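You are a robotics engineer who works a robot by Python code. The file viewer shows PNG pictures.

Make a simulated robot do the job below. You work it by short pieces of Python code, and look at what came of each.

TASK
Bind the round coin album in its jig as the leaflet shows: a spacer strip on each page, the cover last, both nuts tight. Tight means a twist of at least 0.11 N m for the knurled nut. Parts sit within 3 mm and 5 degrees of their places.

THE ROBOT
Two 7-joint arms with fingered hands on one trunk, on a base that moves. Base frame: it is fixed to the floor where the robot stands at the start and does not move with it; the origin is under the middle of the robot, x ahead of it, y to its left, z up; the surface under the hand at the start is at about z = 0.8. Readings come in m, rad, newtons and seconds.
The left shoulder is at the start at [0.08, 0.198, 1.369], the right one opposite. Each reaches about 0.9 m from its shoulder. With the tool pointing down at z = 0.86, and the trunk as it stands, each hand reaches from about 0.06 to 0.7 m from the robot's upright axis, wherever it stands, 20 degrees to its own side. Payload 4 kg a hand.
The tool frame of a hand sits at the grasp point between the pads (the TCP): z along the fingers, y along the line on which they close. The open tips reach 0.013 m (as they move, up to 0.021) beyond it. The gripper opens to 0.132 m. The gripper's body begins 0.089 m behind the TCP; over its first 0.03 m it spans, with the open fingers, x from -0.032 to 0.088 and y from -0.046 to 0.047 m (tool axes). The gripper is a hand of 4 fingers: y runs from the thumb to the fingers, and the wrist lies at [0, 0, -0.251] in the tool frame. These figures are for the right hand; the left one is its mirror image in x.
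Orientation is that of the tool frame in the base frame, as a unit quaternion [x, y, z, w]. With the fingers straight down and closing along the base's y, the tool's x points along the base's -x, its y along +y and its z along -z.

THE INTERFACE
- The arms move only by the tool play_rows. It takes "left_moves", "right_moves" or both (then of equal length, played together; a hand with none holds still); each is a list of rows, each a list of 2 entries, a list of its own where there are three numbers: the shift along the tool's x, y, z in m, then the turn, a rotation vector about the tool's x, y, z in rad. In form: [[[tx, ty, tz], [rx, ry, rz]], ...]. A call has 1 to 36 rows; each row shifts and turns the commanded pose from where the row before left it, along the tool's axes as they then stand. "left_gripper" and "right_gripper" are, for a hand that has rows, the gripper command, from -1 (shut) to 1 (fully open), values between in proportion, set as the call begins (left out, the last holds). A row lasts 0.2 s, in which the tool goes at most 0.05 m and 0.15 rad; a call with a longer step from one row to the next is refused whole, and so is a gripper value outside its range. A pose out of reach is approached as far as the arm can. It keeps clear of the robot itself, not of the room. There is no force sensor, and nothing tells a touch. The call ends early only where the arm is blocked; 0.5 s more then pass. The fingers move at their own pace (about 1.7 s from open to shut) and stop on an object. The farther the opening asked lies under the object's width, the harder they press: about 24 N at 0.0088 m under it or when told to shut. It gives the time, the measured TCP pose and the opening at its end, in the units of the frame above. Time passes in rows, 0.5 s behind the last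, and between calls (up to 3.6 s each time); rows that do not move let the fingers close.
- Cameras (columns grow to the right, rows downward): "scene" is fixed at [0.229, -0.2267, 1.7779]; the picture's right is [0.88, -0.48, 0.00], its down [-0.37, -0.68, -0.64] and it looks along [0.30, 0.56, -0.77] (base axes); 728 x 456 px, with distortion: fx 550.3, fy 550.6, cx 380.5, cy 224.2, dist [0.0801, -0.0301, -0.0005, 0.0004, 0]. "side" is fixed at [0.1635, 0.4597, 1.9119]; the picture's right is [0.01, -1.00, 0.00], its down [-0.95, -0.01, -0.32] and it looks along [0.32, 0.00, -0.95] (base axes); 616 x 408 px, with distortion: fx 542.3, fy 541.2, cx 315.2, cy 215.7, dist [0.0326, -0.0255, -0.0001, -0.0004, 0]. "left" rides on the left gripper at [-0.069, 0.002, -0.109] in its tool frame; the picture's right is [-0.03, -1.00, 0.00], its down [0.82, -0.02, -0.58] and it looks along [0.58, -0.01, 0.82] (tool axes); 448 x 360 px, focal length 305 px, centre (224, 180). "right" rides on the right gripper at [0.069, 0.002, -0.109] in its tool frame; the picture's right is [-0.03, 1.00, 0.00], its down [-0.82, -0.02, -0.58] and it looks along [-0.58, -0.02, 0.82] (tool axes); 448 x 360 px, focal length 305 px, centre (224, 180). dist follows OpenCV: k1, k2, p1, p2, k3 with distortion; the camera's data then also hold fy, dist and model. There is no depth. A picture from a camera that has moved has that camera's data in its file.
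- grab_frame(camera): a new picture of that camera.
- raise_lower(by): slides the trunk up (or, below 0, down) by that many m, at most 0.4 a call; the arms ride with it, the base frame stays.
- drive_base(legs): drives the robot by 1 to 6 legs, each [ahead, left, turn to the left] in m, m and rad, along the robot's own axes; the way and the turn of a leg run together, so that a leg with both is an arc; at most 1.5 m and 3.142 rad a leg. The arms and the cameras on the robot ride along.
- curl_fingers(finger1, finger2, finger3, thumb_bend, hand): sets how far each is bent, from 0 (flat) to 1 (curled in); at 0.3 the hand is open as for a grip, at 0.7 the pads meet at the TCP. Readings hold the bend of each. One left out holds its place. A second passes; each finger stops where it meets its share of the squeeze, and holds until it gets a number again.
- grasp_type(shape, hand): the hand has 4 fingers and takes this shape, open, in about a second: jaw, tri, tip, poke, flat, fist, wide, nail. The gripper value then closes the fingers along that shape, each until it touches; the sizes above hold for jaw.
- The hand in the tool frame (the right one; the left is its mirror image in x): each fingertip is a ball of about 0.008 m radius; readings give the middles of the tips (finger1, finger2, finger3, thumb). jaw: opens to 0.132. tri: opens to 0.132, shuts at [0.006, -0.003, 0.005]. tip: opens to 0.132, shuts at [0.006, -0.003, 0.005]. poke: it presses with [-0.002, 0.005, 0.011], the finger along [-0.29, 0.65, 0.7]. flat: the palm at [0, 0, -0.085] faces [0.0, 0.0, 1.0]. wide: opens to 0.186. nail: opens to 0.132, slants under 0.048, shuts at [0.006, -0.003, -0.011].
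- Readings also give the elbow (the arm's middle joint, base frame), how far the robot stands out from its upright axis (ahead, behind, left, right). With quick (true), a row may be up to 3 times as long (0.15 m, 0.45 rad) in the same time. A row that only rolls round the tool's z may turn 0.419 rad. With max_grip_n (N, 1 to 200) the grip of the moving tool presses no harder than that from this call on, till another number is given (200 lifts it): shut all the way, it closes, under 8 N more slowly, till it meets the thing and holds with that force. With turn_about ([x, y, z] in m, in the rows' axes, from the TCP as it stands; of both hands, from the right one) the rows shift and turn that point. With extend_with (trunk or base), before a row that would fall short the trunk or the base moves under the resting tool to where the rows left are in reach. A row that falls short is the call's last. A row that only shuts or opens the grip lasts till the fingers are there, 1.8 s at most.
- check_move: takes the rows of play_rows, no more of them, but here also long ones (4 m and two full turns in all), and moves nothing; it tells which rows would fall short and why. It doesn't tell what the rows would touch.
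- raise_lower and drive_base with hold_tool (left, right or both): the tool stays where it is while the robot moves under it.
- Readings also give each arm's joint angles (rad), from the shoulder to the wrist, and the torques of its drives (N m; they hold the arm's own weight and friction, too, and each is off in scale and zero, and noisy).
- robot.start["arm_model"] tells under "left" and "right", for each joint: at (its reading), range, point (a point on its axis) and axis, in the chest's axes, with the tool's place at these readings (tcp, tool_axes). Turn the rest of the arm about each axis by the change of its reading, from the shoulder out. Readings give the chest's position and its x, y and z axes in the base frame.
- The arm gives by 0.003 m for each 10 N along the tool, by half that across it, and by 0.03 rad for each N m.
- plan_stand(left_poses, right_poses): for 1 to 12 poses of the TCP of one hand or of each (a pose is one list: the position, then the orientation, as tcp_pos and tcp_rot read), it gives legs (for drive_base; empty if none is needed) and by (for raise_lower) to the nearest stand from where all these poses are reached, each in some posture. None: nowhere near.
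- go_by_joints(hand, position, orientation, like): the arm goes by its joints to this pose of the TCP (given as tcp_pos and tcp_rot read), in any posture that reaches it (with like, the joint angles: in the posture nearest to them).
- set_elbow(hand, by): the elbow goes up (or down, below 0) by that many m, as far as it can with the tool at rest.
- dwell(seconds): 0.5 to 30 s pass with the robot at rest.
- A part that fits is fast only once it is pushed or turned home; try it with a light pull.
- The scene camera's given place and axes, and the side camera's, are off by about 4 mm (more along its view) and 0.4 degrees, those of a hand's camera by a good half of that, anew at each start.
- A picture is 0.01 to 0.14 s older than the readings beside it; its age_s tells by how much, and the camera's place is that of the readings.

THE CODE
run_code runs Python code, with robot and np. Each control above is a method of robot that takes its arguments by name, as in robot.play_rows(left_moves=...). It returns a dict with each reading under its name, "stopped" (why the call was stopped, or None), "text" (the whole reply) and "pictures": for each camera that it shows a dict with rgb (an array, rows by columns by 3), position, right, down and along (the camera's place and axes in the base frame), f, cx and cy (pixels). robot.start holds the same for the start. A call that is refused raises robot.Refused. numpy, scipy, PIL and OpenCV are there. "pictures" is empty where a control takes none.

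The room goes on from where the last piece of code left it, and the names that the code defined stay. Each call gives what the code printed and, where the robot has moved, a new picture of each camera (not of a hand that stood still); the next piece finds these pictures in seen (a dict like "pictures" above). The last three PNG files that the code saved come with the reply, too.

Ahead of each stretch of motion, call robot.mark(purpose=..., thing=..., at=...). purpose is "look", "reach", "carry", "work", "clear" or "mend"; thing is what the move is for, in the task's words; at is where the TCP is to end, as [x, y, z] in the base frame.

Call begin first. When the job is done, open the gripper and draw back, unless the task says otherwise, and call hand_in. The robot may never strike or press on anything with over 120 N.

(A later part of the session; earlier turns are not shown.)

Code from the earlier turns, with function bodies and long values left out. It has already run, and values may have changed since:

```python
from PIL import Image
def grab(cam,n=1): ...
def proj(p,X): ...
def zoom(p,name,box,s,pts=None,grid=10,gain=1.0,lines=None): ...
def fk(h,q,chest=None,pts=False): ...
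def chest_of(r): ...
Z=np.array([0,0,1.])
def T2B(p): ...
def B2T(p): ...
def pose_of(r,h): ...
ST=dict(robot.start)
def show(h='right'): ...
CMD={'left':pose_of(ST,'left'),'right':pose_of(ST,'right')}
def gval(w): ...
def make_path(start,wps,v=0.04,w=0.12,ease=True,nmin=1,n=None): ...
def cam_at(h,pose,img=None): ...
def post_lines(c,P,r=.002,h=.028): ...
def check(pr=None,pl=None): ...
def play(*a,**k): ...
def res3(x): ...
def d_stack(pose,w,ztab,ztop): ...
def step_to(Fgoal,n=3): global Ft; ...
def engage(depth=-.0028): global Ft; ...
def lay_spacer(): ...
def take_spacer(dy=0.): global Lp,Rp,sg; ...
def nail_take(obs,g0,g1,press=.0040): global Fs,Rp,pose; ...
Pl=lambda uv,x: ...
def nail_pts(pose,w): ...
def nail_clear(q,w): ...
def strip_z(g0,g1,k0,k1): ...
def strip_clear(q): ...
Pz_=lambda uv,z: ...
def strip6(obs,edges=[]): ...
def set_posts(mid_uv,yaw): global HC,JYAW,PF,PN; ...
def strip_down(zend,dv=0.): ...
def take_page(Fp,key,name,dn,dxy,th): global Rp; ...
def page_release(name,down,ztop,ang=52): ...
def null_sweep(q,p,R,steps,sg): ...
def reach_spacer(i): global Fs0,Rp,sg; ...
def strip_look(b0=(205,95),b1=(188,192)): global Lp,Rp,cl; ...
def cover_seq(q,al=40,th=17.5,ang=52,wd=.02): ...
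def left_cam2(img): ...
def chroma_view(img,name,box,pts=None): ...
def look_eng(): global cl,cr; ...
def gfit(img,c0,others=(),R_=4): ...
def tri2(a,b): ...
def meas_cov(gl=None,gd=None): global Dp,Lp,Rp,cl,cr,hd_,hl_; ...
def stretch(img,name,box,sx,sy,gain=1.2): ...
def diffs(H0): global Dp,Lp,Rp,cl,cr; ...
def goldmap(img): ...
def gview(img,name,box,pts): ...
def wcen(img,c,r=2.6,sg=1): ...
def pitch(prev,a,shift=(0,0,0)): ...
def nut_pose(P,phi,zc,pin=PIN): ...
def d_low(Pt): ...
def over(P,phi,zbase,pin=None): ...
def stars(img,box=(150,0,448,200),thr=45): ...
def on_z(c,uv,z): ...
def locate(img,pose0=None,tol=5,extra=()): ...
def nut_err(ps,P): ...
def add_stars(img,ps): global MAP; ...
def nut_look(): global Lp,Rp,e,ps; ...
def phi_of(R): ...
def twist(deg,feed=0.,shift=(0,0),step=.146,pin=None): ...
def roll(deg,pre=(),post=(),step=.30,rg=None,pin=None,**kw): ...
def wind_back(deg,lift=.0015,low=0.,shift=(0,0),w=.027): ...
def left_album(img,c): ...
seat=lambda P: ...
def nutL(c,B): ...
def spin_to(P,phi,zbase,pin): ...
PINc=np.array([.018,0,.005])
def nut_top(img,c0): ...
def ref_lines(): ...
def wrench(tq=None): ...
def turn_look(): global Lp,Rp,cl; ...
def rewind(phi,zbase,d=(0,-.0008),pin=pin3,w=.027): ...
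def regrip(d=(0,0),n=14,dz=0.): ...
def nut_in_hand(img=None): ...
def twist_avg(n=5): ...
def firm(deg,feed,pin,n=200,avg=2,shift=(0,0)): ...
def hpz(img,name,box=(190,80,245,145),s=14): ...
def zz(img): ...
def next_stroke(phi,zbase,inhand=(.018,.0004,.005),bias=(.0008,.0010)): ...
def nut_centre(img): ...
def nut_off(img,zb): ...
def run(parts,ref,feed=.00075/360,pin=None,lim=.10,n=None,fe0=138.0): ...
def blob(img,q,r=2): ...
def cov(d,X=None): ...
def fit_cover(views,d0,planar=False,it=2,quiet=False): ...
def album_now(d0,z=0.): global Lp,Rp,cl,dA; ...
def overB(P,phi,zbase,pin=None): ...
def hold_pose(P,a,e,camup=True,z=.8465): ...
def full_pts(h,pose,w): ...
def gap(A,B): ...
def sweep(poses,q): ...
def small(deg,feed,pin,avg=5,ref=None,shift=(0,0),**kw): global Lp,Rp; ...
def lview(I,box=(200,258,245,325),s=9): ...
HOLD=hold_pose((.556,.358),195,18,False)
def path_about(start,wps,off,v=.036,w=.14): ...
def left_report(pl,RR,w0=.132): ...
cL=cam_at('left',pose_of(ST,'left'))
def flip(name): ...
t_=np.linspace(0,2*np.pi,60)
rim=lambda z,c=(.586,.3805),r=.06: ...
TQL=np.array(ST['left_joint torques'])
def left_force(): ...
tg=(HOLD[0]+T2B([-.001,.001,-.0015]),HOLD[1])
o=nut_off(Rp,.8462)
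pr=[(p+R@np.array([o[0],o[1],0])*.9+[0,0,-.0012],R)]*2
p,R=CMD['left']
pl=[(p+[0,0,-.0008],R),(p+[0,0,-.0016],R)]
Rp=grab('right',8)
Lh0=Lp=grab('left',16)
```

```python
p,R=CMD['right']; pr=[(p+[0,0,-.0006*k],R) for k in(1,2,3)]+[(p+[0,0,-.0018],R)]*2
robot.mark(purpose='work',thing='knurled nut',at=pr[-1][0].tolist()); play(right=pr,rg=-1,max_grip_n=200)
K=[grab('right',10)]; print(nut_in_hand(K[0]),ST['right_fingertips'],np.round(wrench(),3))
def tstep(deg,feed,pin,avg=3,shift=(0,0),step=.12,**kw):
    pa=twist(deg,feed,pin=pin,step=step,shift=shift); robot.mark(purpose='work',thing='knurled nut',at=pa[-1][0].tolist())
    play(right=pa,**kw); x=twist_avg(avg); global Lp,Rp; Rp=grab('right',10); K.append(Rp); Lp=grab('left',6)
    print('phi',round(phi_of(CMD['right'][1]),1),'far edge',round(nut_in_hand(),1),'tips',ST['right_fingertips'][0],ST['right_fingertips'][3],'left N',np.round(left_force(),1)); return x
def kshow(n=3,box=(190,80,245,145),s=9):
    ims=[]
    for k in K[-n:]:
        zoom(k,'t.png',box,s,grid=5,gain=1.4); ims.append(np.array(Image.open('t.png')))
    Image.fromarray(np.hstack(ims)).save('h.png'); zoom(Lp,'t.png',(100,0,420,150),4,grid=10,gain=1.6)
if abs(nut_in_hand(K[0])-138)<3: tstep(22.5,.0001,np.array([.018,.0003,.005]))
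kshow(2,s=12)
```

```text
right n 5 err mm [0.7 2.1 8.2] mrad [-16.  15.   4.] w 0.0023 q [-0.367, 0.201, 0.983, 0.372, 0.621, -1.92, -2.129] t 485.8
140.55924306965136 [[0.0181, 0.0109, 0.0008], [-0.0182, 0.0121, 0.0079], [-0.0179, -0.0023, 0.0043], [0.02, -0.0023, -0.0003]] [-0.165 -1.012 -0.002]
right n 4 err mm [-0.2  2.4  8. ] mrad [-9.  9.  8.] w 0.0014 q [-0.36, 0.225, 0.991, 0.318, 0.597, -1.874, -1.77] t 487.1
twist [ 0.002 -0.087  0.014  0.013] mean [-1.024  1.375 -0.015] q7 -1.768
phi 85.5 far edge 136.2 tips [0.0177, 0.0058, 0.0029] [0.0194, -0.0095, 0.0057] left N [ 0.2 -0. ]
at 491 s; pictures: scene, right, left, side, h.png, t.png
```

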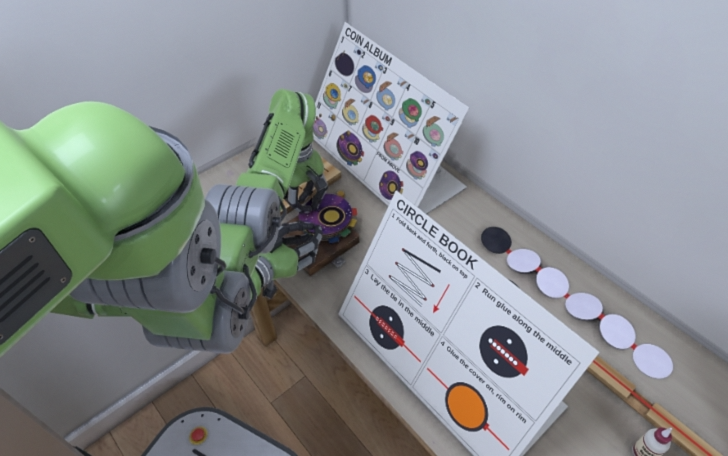

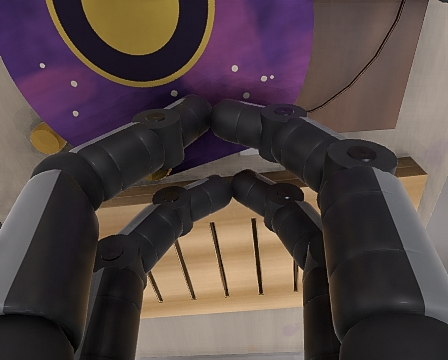

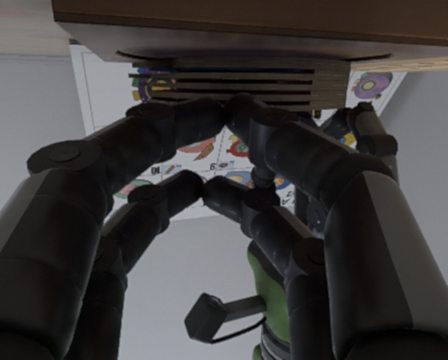

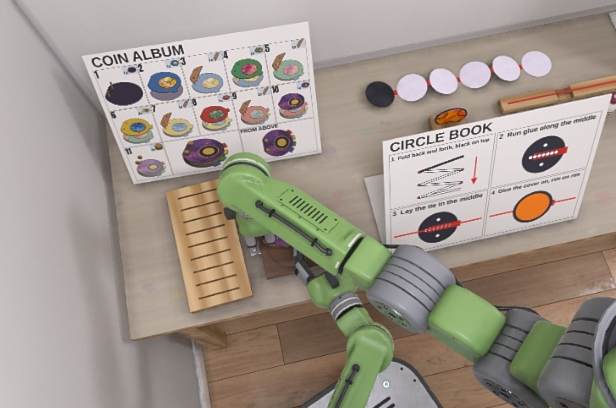

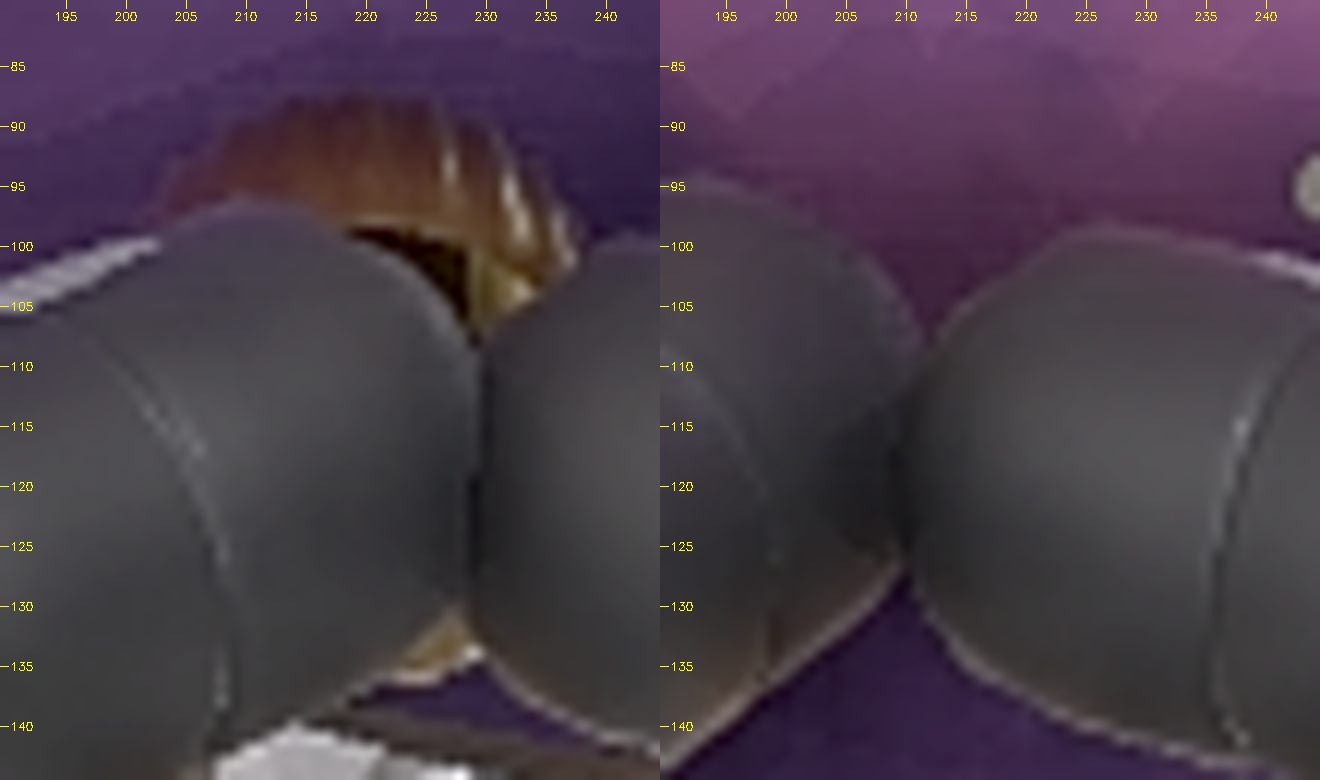

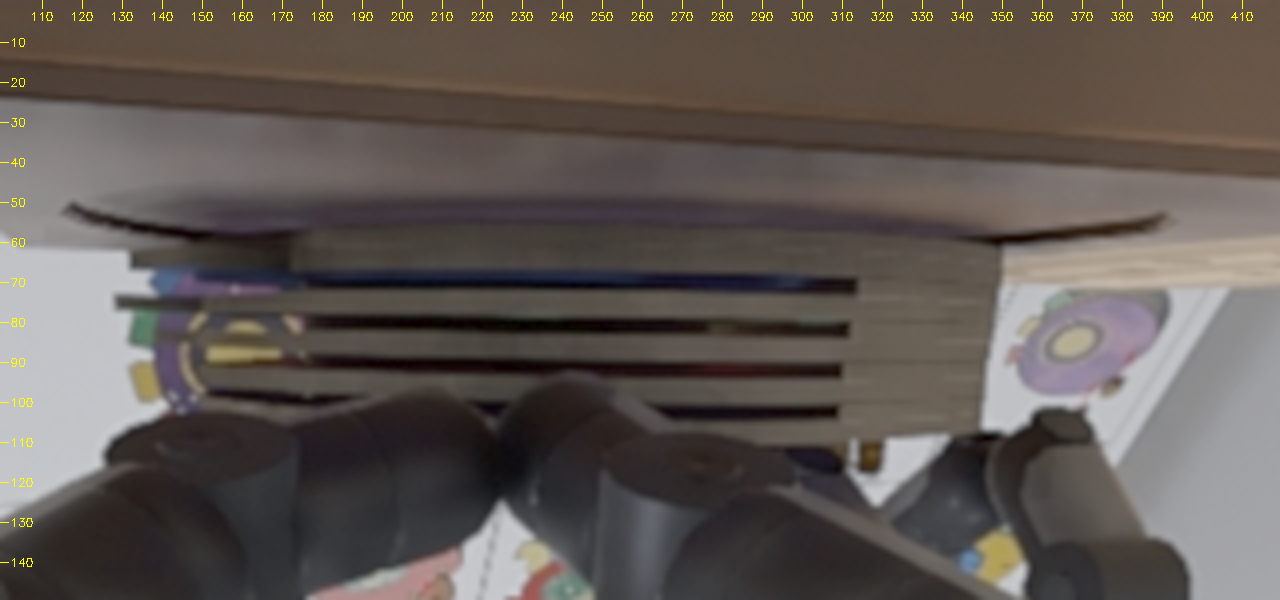

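```python
Rp=grab('right',8); Lp=grab('left',8); Dp=grab('side',8); Sp=grab('scene',12)
show('right'); show('left'); print(ST['right_fingertips'],ST['left_fingertips'],ST['right_joint torques'])
zoom(Rp,'r.png',(0,0,448,260),3,grid=20,gain=1.5); zoom(Sp,'s.png',(260,170,380,290),8,grid=10,gain=1.4); zoom(Dp,'d.png',(230,170,350,290),8,grid=10,gain=1.3)
```

```text
right t 488.9 tcp [0.6094 0.4405 0.864 ] z [ 0.001 -0.002 -1.   ] x [-0.076 -0.997  0.002] w 0.0 q [-0.361, 0.204, 1.004, 0.332, 0.59, -1.866, -1.768]
left t 488.9 tcp [0.5564 0.3568 0.8687] z [ 0.92   0.245 -0.306] x [0.297 0.075 0.952] w 0.0 q [-1.014, -0.286, 0.391, 1.319, 1.562, 1.075, 2.796]
[[0.0177, 0.0058, 0.0029], [-0.0181, 0.0117, 0.0085], [-0.0178, -0.0025, 0.0046], [0.0194, -0.0095, 0.0057]] [[-0.0181, 0.0025, 0.0029], [0.0172, 0.012, 0.0085], [0.0179, -0.0023, 0.0041], [-0.0178, -0.0107, 0.0086]] [-0.36, 13.61, 9.51, 6.13, 0.3, 0.02, 0.11]
at 496 s; pictures: r.png, s.png, d.png
```

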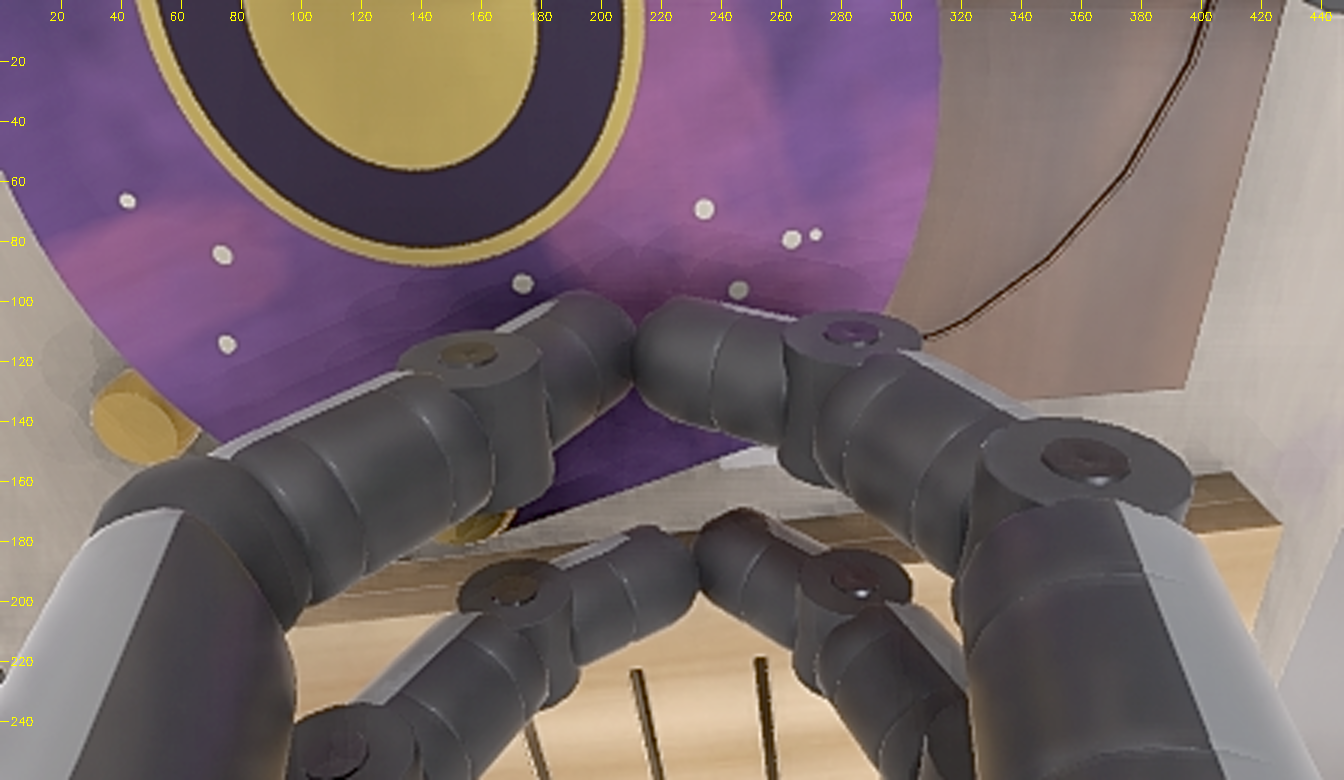

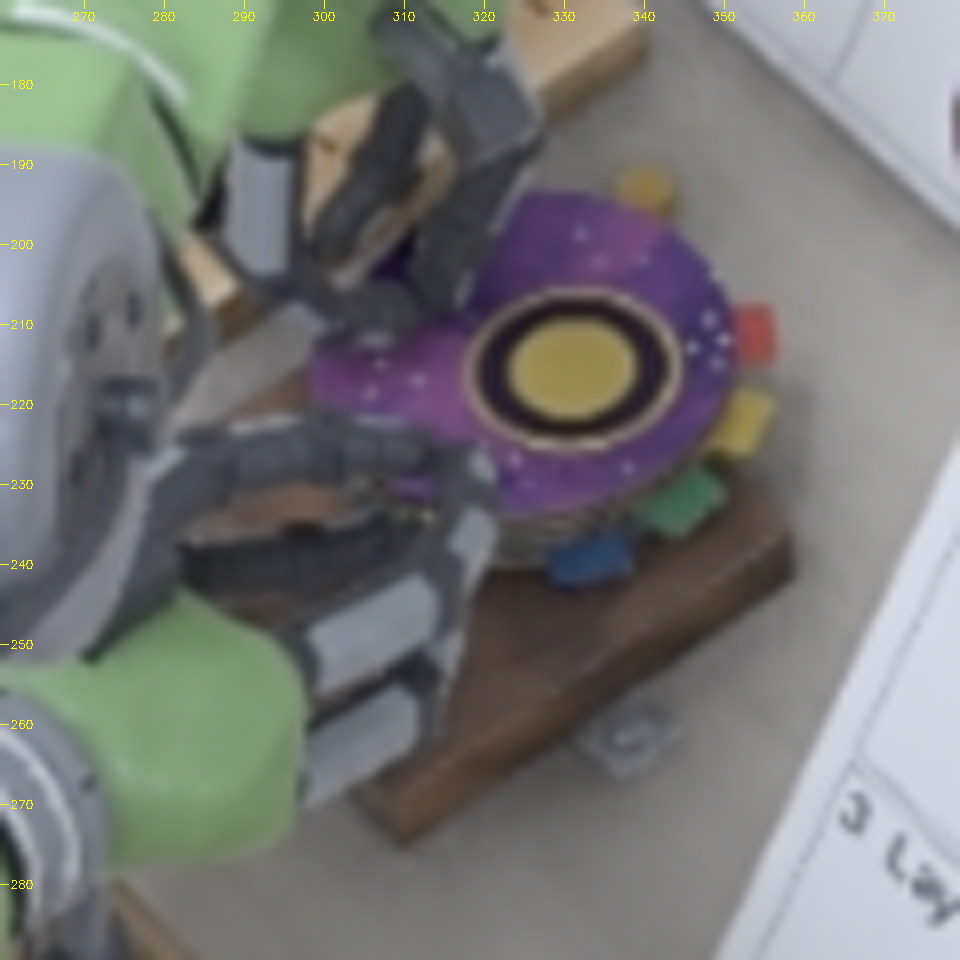

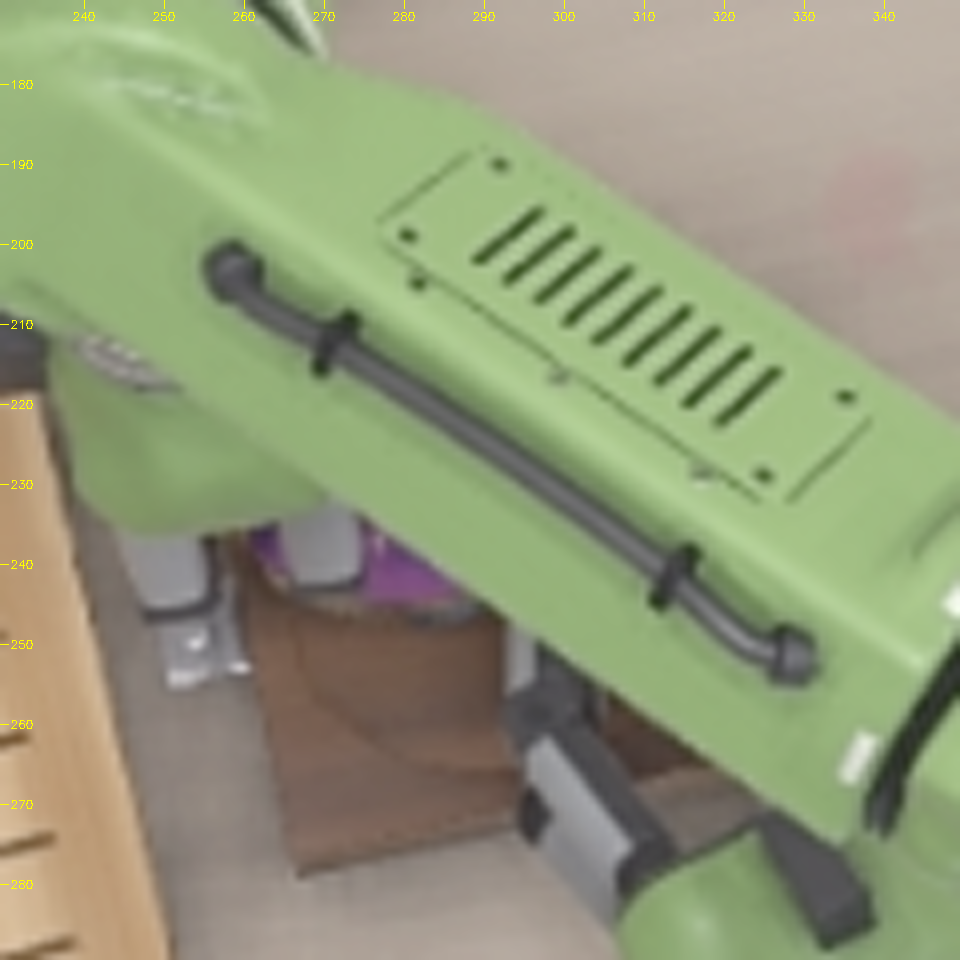

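```python
p,R=CMD['right']; pr=[(p+[0,0,z],R) for z in (.007,.016,.026,.032)]
p,R=CMD['left']; pl=[(p+np.array([0,0,z])-R[:,2]*b,R) for z,b in ((.003,.002),(.009,.004),(.015,.006),(.018,.006))]
robot.mark(purpose='mend',thing='coin album in its jig',at=pr[-1][0].tolist())
play(right=pr,left=pl,lg=gval(.008),max_grip_n=8)
Rp=grab('right',10); Lp=grab('left',12); Sp=grab('scene',12); show('right'); print(ST['left_fingertips'])
zoom(Rp,'r.png',(0,0,448,260),3,grid=20,gain=1.5); zoom(Sp,'s.png',(260,170,380,290),8,grid=10,gain=1.4); zoom(Lp,'l.png',(100,0,420,150),4,grid=10,gain=1.6)
cr=cam_at('right',pose_of(ST,'right')); print(np.round(stars(Rp),1)); print(np.round([B2T(on_z(cr,q,.849)) for q in stars(Rp)],4))
```

```text
right n 4 err mm [1.  1.6 3. ] mrad [ 2.  4. -0.] w 0.0 q [-0.36, 0.176, 1.098, 0.326, 0.639, -1.951, -1.726] t 497.4
left n 4 err mm [ 1.1 -2.4 -0.7] mrad [ 3. -0. -1.] w 0.0074 q [-1.031, -0.333, 0.435, 1.382, 1.59, 1.117, 2.717] t 497.4
right t 497.4 tcp [0.6092 0.4397 0.8919] z [-0.004  0.002 -1.   ] x [-0.079 -0.997 -0.002] w 0.0 q [-0.36, 0.176, 1.098, 0.326, 0.639, -1.951, -1.726]
[[-0.018, 0.0113, 0.0048], [0.0183, 0.0121, 0.0053], [0.0184, -0.0126, 0.0049], [-0.0184, -0.0112, 0.0047]]
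[[ 28.6  11.4]
 [ 69.2  48.9]
 [230.9  50.9]
 [262.3  58.2]
 [255.6  59.8]
 [ 95.3  64.6]
 [179.8  72.8]
 [240.9  74.5]
 [233.4  85. ]
 [ 95.7  90.8]
 [239.7  94.6]]
[[0.6868 0.3798 0.849 ]
 [0.6751 0.3966 0.849 ]
 [0.5994 0.4052 0.849 ]
 [0.5847 0.41   0.849 ]
 [0.5879 0.4104 0.849 ]
 [0.6653 0.4048 0.849 ]
 [0.6253 0.4128 0.849 ]
 [0.5954 0.4166 0.849 ]
 [0.5996 0.4215 0.849 ]
 [0.6695 0.4174 0.849 ]
 [0.5968 0.4267 0.849 ]]
at 497 s; pictures: scene, right, left, side, r.png, s.png, l.png
```

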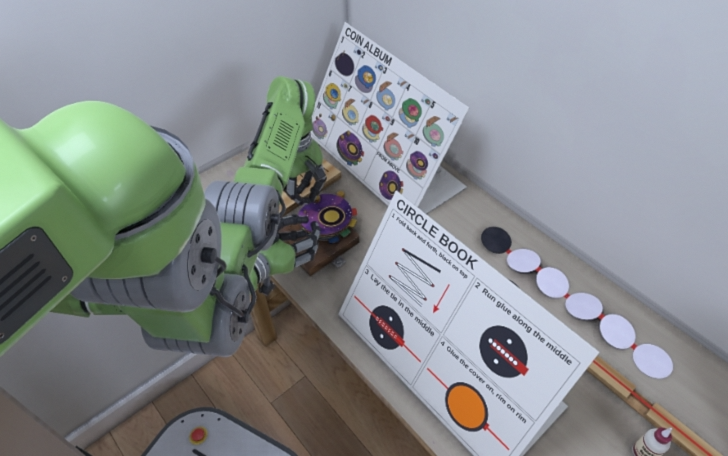

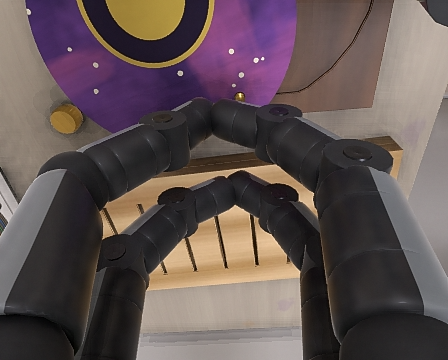

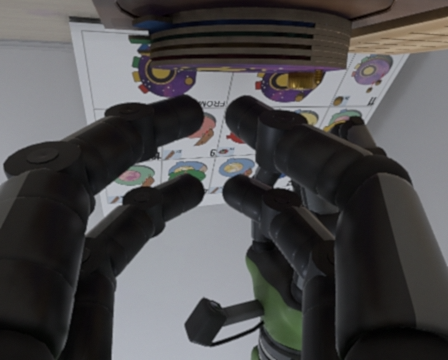

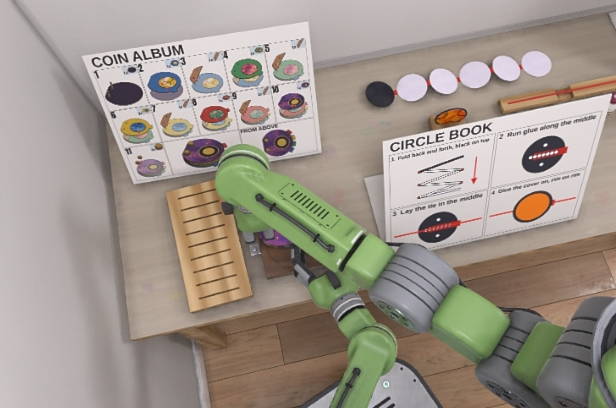

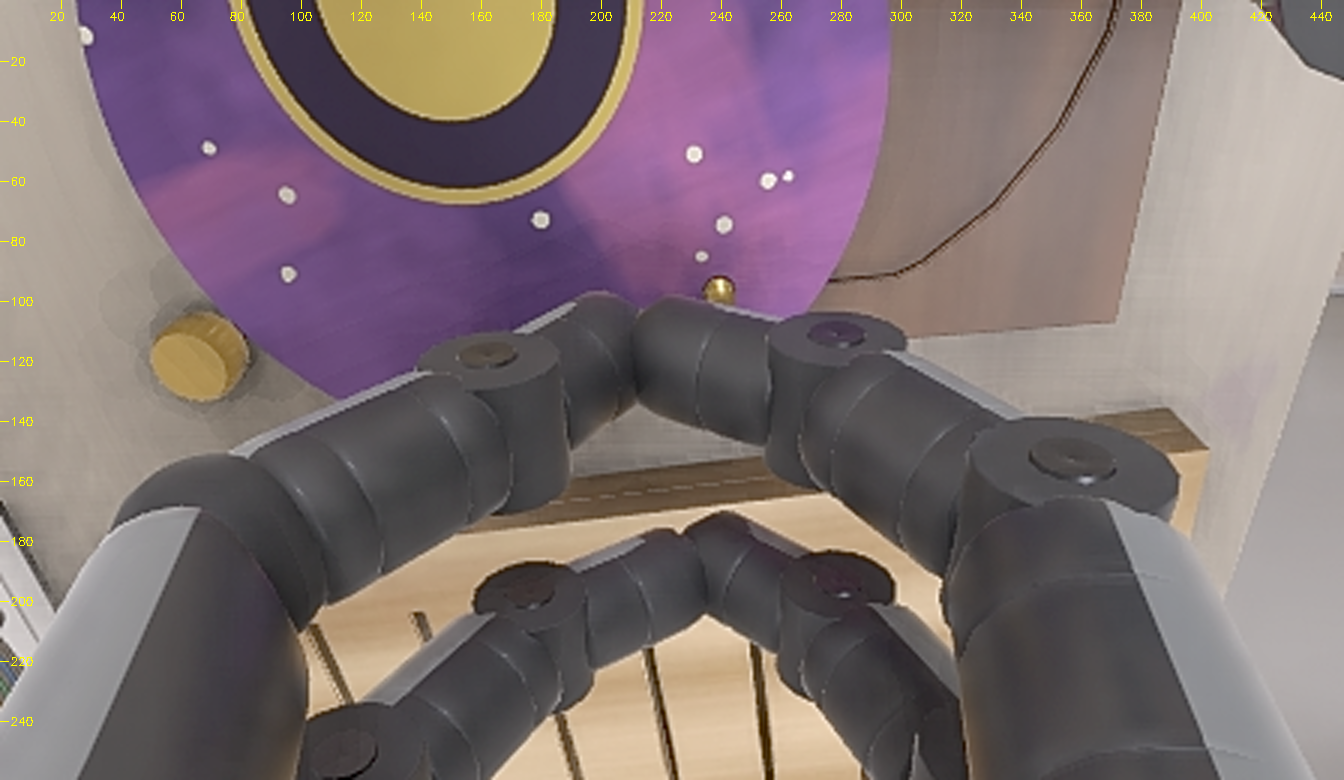

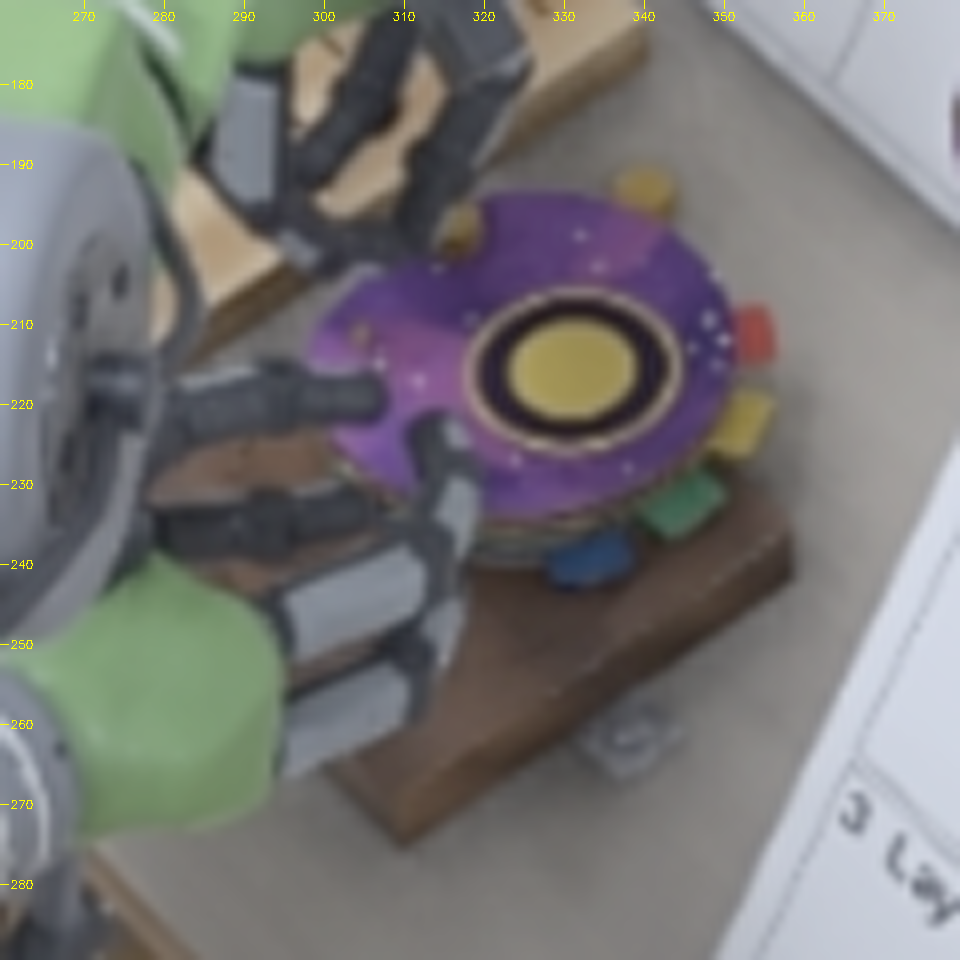

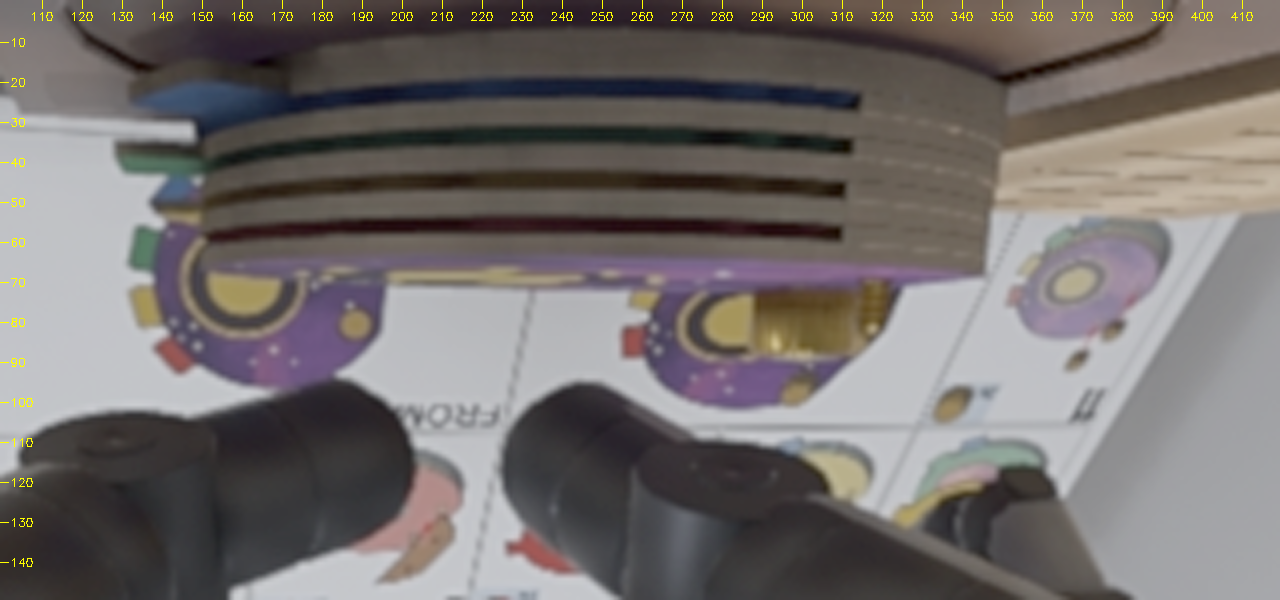

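```python
Lo1=Lp
Pn=T2B([.6383-.0006,.4400-.0012,0]); g=over(Pn,120,.8455,PINc); mid=over(Pn,116,.8455+.018,PINc)
pa=make_path(CMD['right'],[mid,g],v=.010,w=.13)
LH=full_pts('left',CMD['left'],.008); print('gap to left',min(gap(full_pts('right',x,.028),LH) for x in pa))
if check(pa):
    robot.mark(purpose='mend',thing='coin album in its jig',at=pa[-1][0].tolist())
    play(right=pa,rg=gval(.028),max_grip_n=30); Rp=grab('right',8); Lp=grab('left',12); show(); o=nut_off(Rp,.848)
    zoom(Rp,'r.png',(180,75,250,150),12,grid=10,gain=1.4,lines=ref_lines()); zoom(Lp,'l.png',(260,45,370,115),11,grid=5,gain=1.8)
```

```text
gap to left 0.030854838015002044
every row is in reach
right n 7 err mm [0.7 1.5 4.9] mrad [ 3.  0. -1.] w 0.0275 q [-0.36, 0.37, 0.791, 0.36, 0.579, -1.836, -2.382] t 499.3
right t 499.3 tcp [0.6294 0.4559 0.865 ] z [-0.     0.003 -1.   ] x [ 0.499 -0.866 -0.003] w 0.0275 q [-0.36, 0.37, 0.791, 0.36, 0.579, -1.836, -2.382]
px [214.5 135. ] low by 2.4 mm off x,y mm [ 0.4 -0.7]
at 499 s; pictures: scene, right, side, r.png, l.png
```

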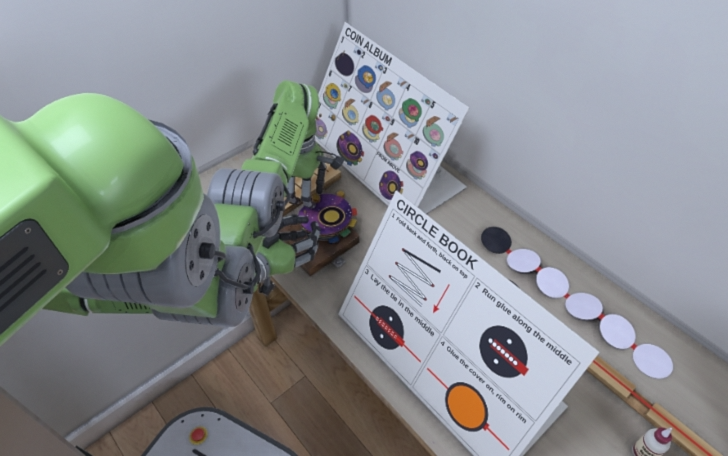

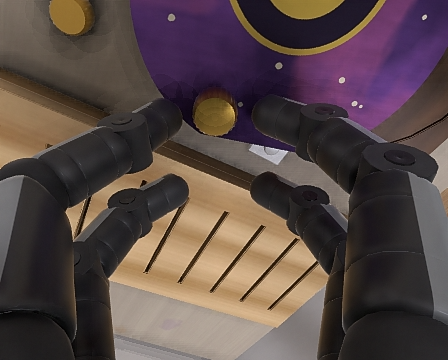

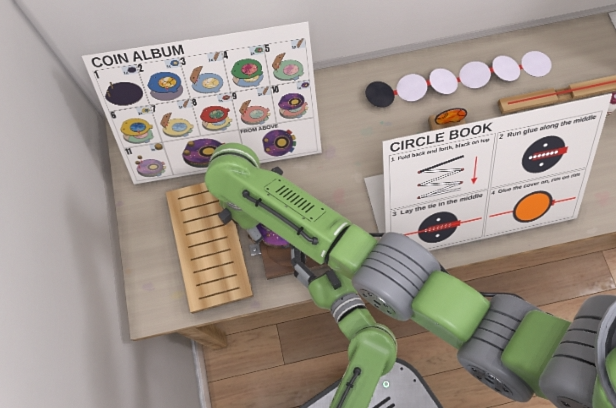

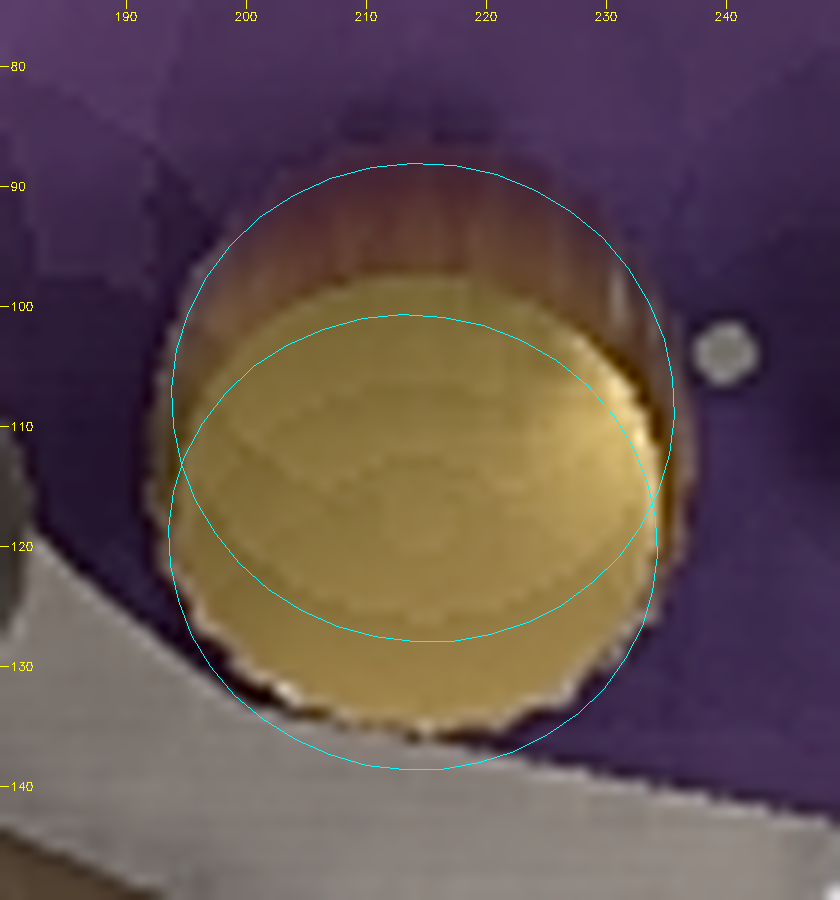

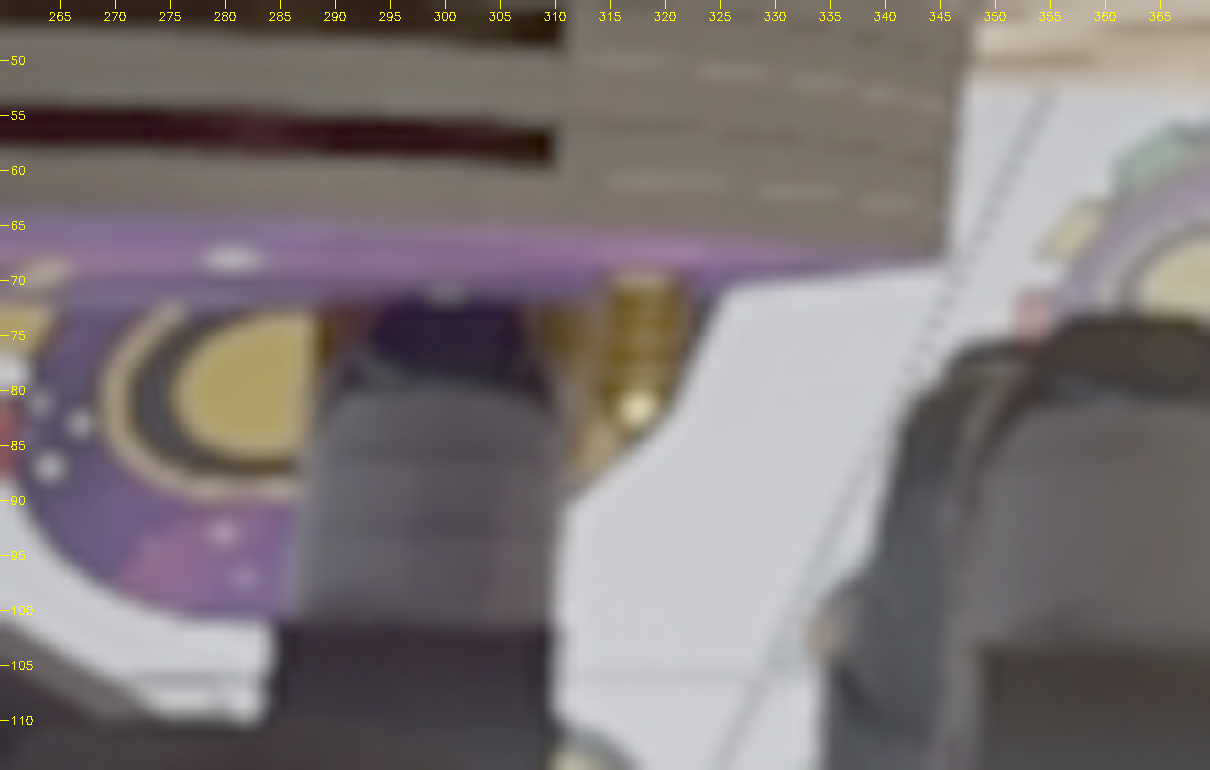

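```python
p,R=CMD['right']; pr=[(p+R@np.array([.0016,-.0005,0])+[0,0,.0006],R)]
robot.mark(purpose='mend',thing='coin album in its jig',at=pr[-1][0].tolist()); play(right=pr); Rp=grab('right',8); Lp=grab('left',12); print(nut_centre(Rp))
zoom(Rp,'r.png',(180,75,250,150),12,grid=10,gain=1.4,lines=ref_lines()); zoom(Lp,'l.png',(260,45,370,115),11,grid=5,gain=2.2)
```

```text
right n 1 err mm [1.2 0.2 3.5] mrad [ 3.  0. -1.] w 0.0275 q [-0.354, 0.375, 0.787, 0.356, 0.581, -1.836, -2.386] t 499.9
[215.7827 140.078 ]
at 500 s; pictures: scene, side, r.png, l.png
```

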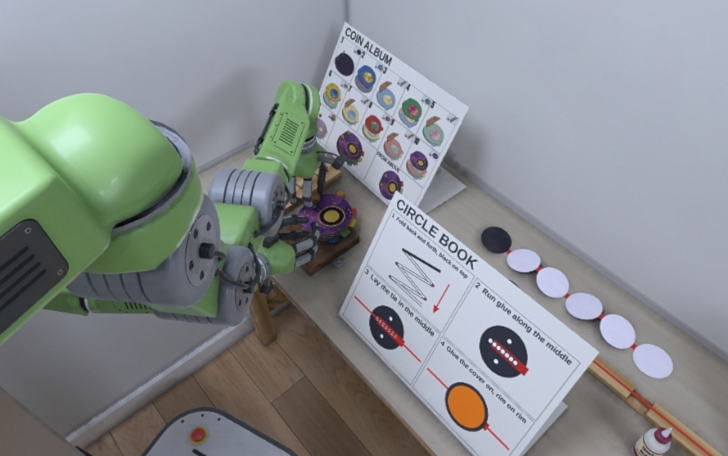

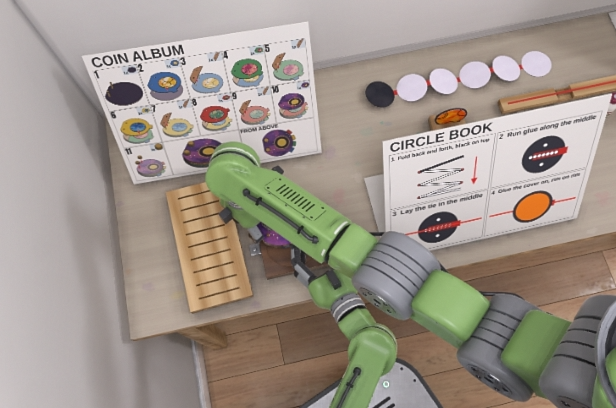

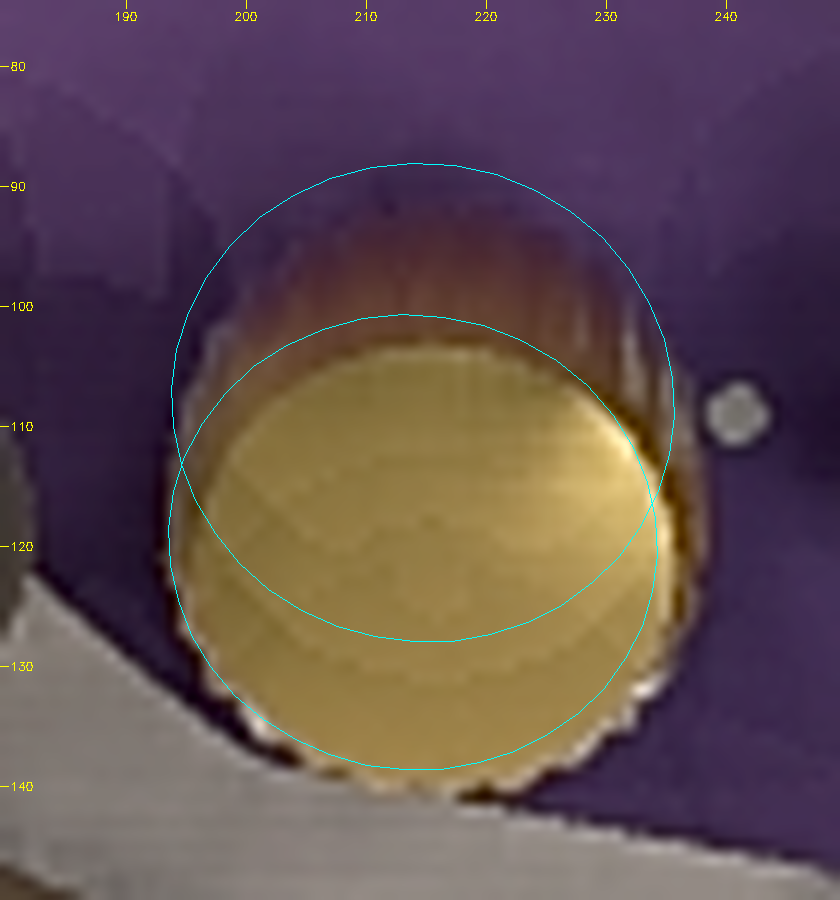

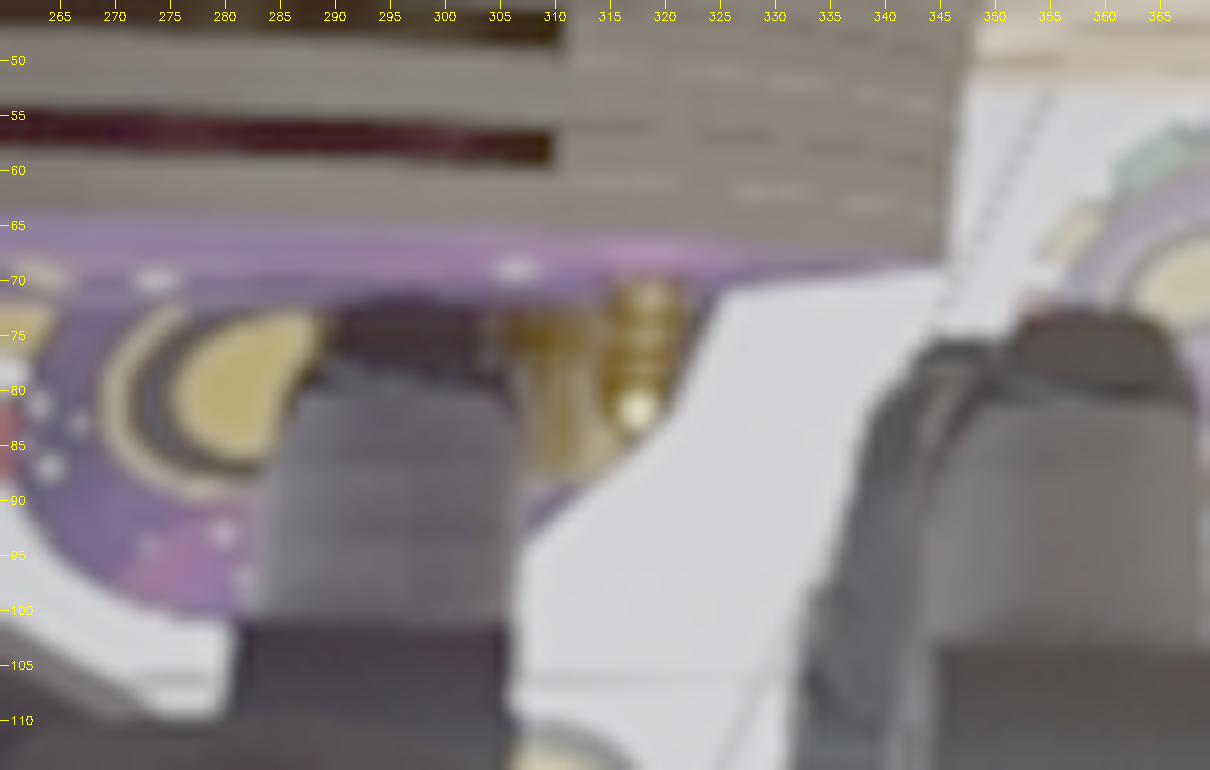

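```python
def pinched(img):
    A=img['avg']; Y=(A[...,0]+A[...,1]-2*A[...,2]); m=Y[110:130,209:224]>55; row=Y[117:123].mean(0)>55
    xs=np.nonzero(row[190:245])[0]+190; fr=m.mean(); print('yellow %.2f'%fr,'gap px',(xs.min(),xs.max()) if len(xs) else None,'far edge %.1f'%nut_in_hand(img)); return fr>.9
p,R=CMD['right']; robot.mark(purpose='mend',thing='coin album in its jig',at=p.tolist())
play(right=[(p,R)]*6+[(p+[0,0,-.0005],R)]*4,rg=-1,max_grip_n=7); Rp=grab('right',8); Lp=grab('left',12); pinched(Rp); print(ST['right_fingertips'])
zoom(Rp,'r.png',(180,75,250,150),12,grid=10,gain=1.4,lines=ref_lines()); zoom(Lp,'l.png',(100,0,420,150),4,grid=10,gain=1.8)
```

```text
right n 10 err mm [1.2 0.1 3.7] mrad [-0.  3. -3.] w 0.0096 q [-0.354, 0.375, 0.787, 0.356, 0.581, -1.836, -2.386] t 502.5
yellow 1.00 gap px (np.int64(200), np.int64(233)) far edge 140.9
[[0.0184, 0.0135, 0.0045], [-0.0176, 0.0055, 0.0045], [-0.018, -0.0059, 0.0039], [0.0179, -0.0153, 0.0048]]
at 503 s; pictures: scene, right, side, r.png, l.png
```

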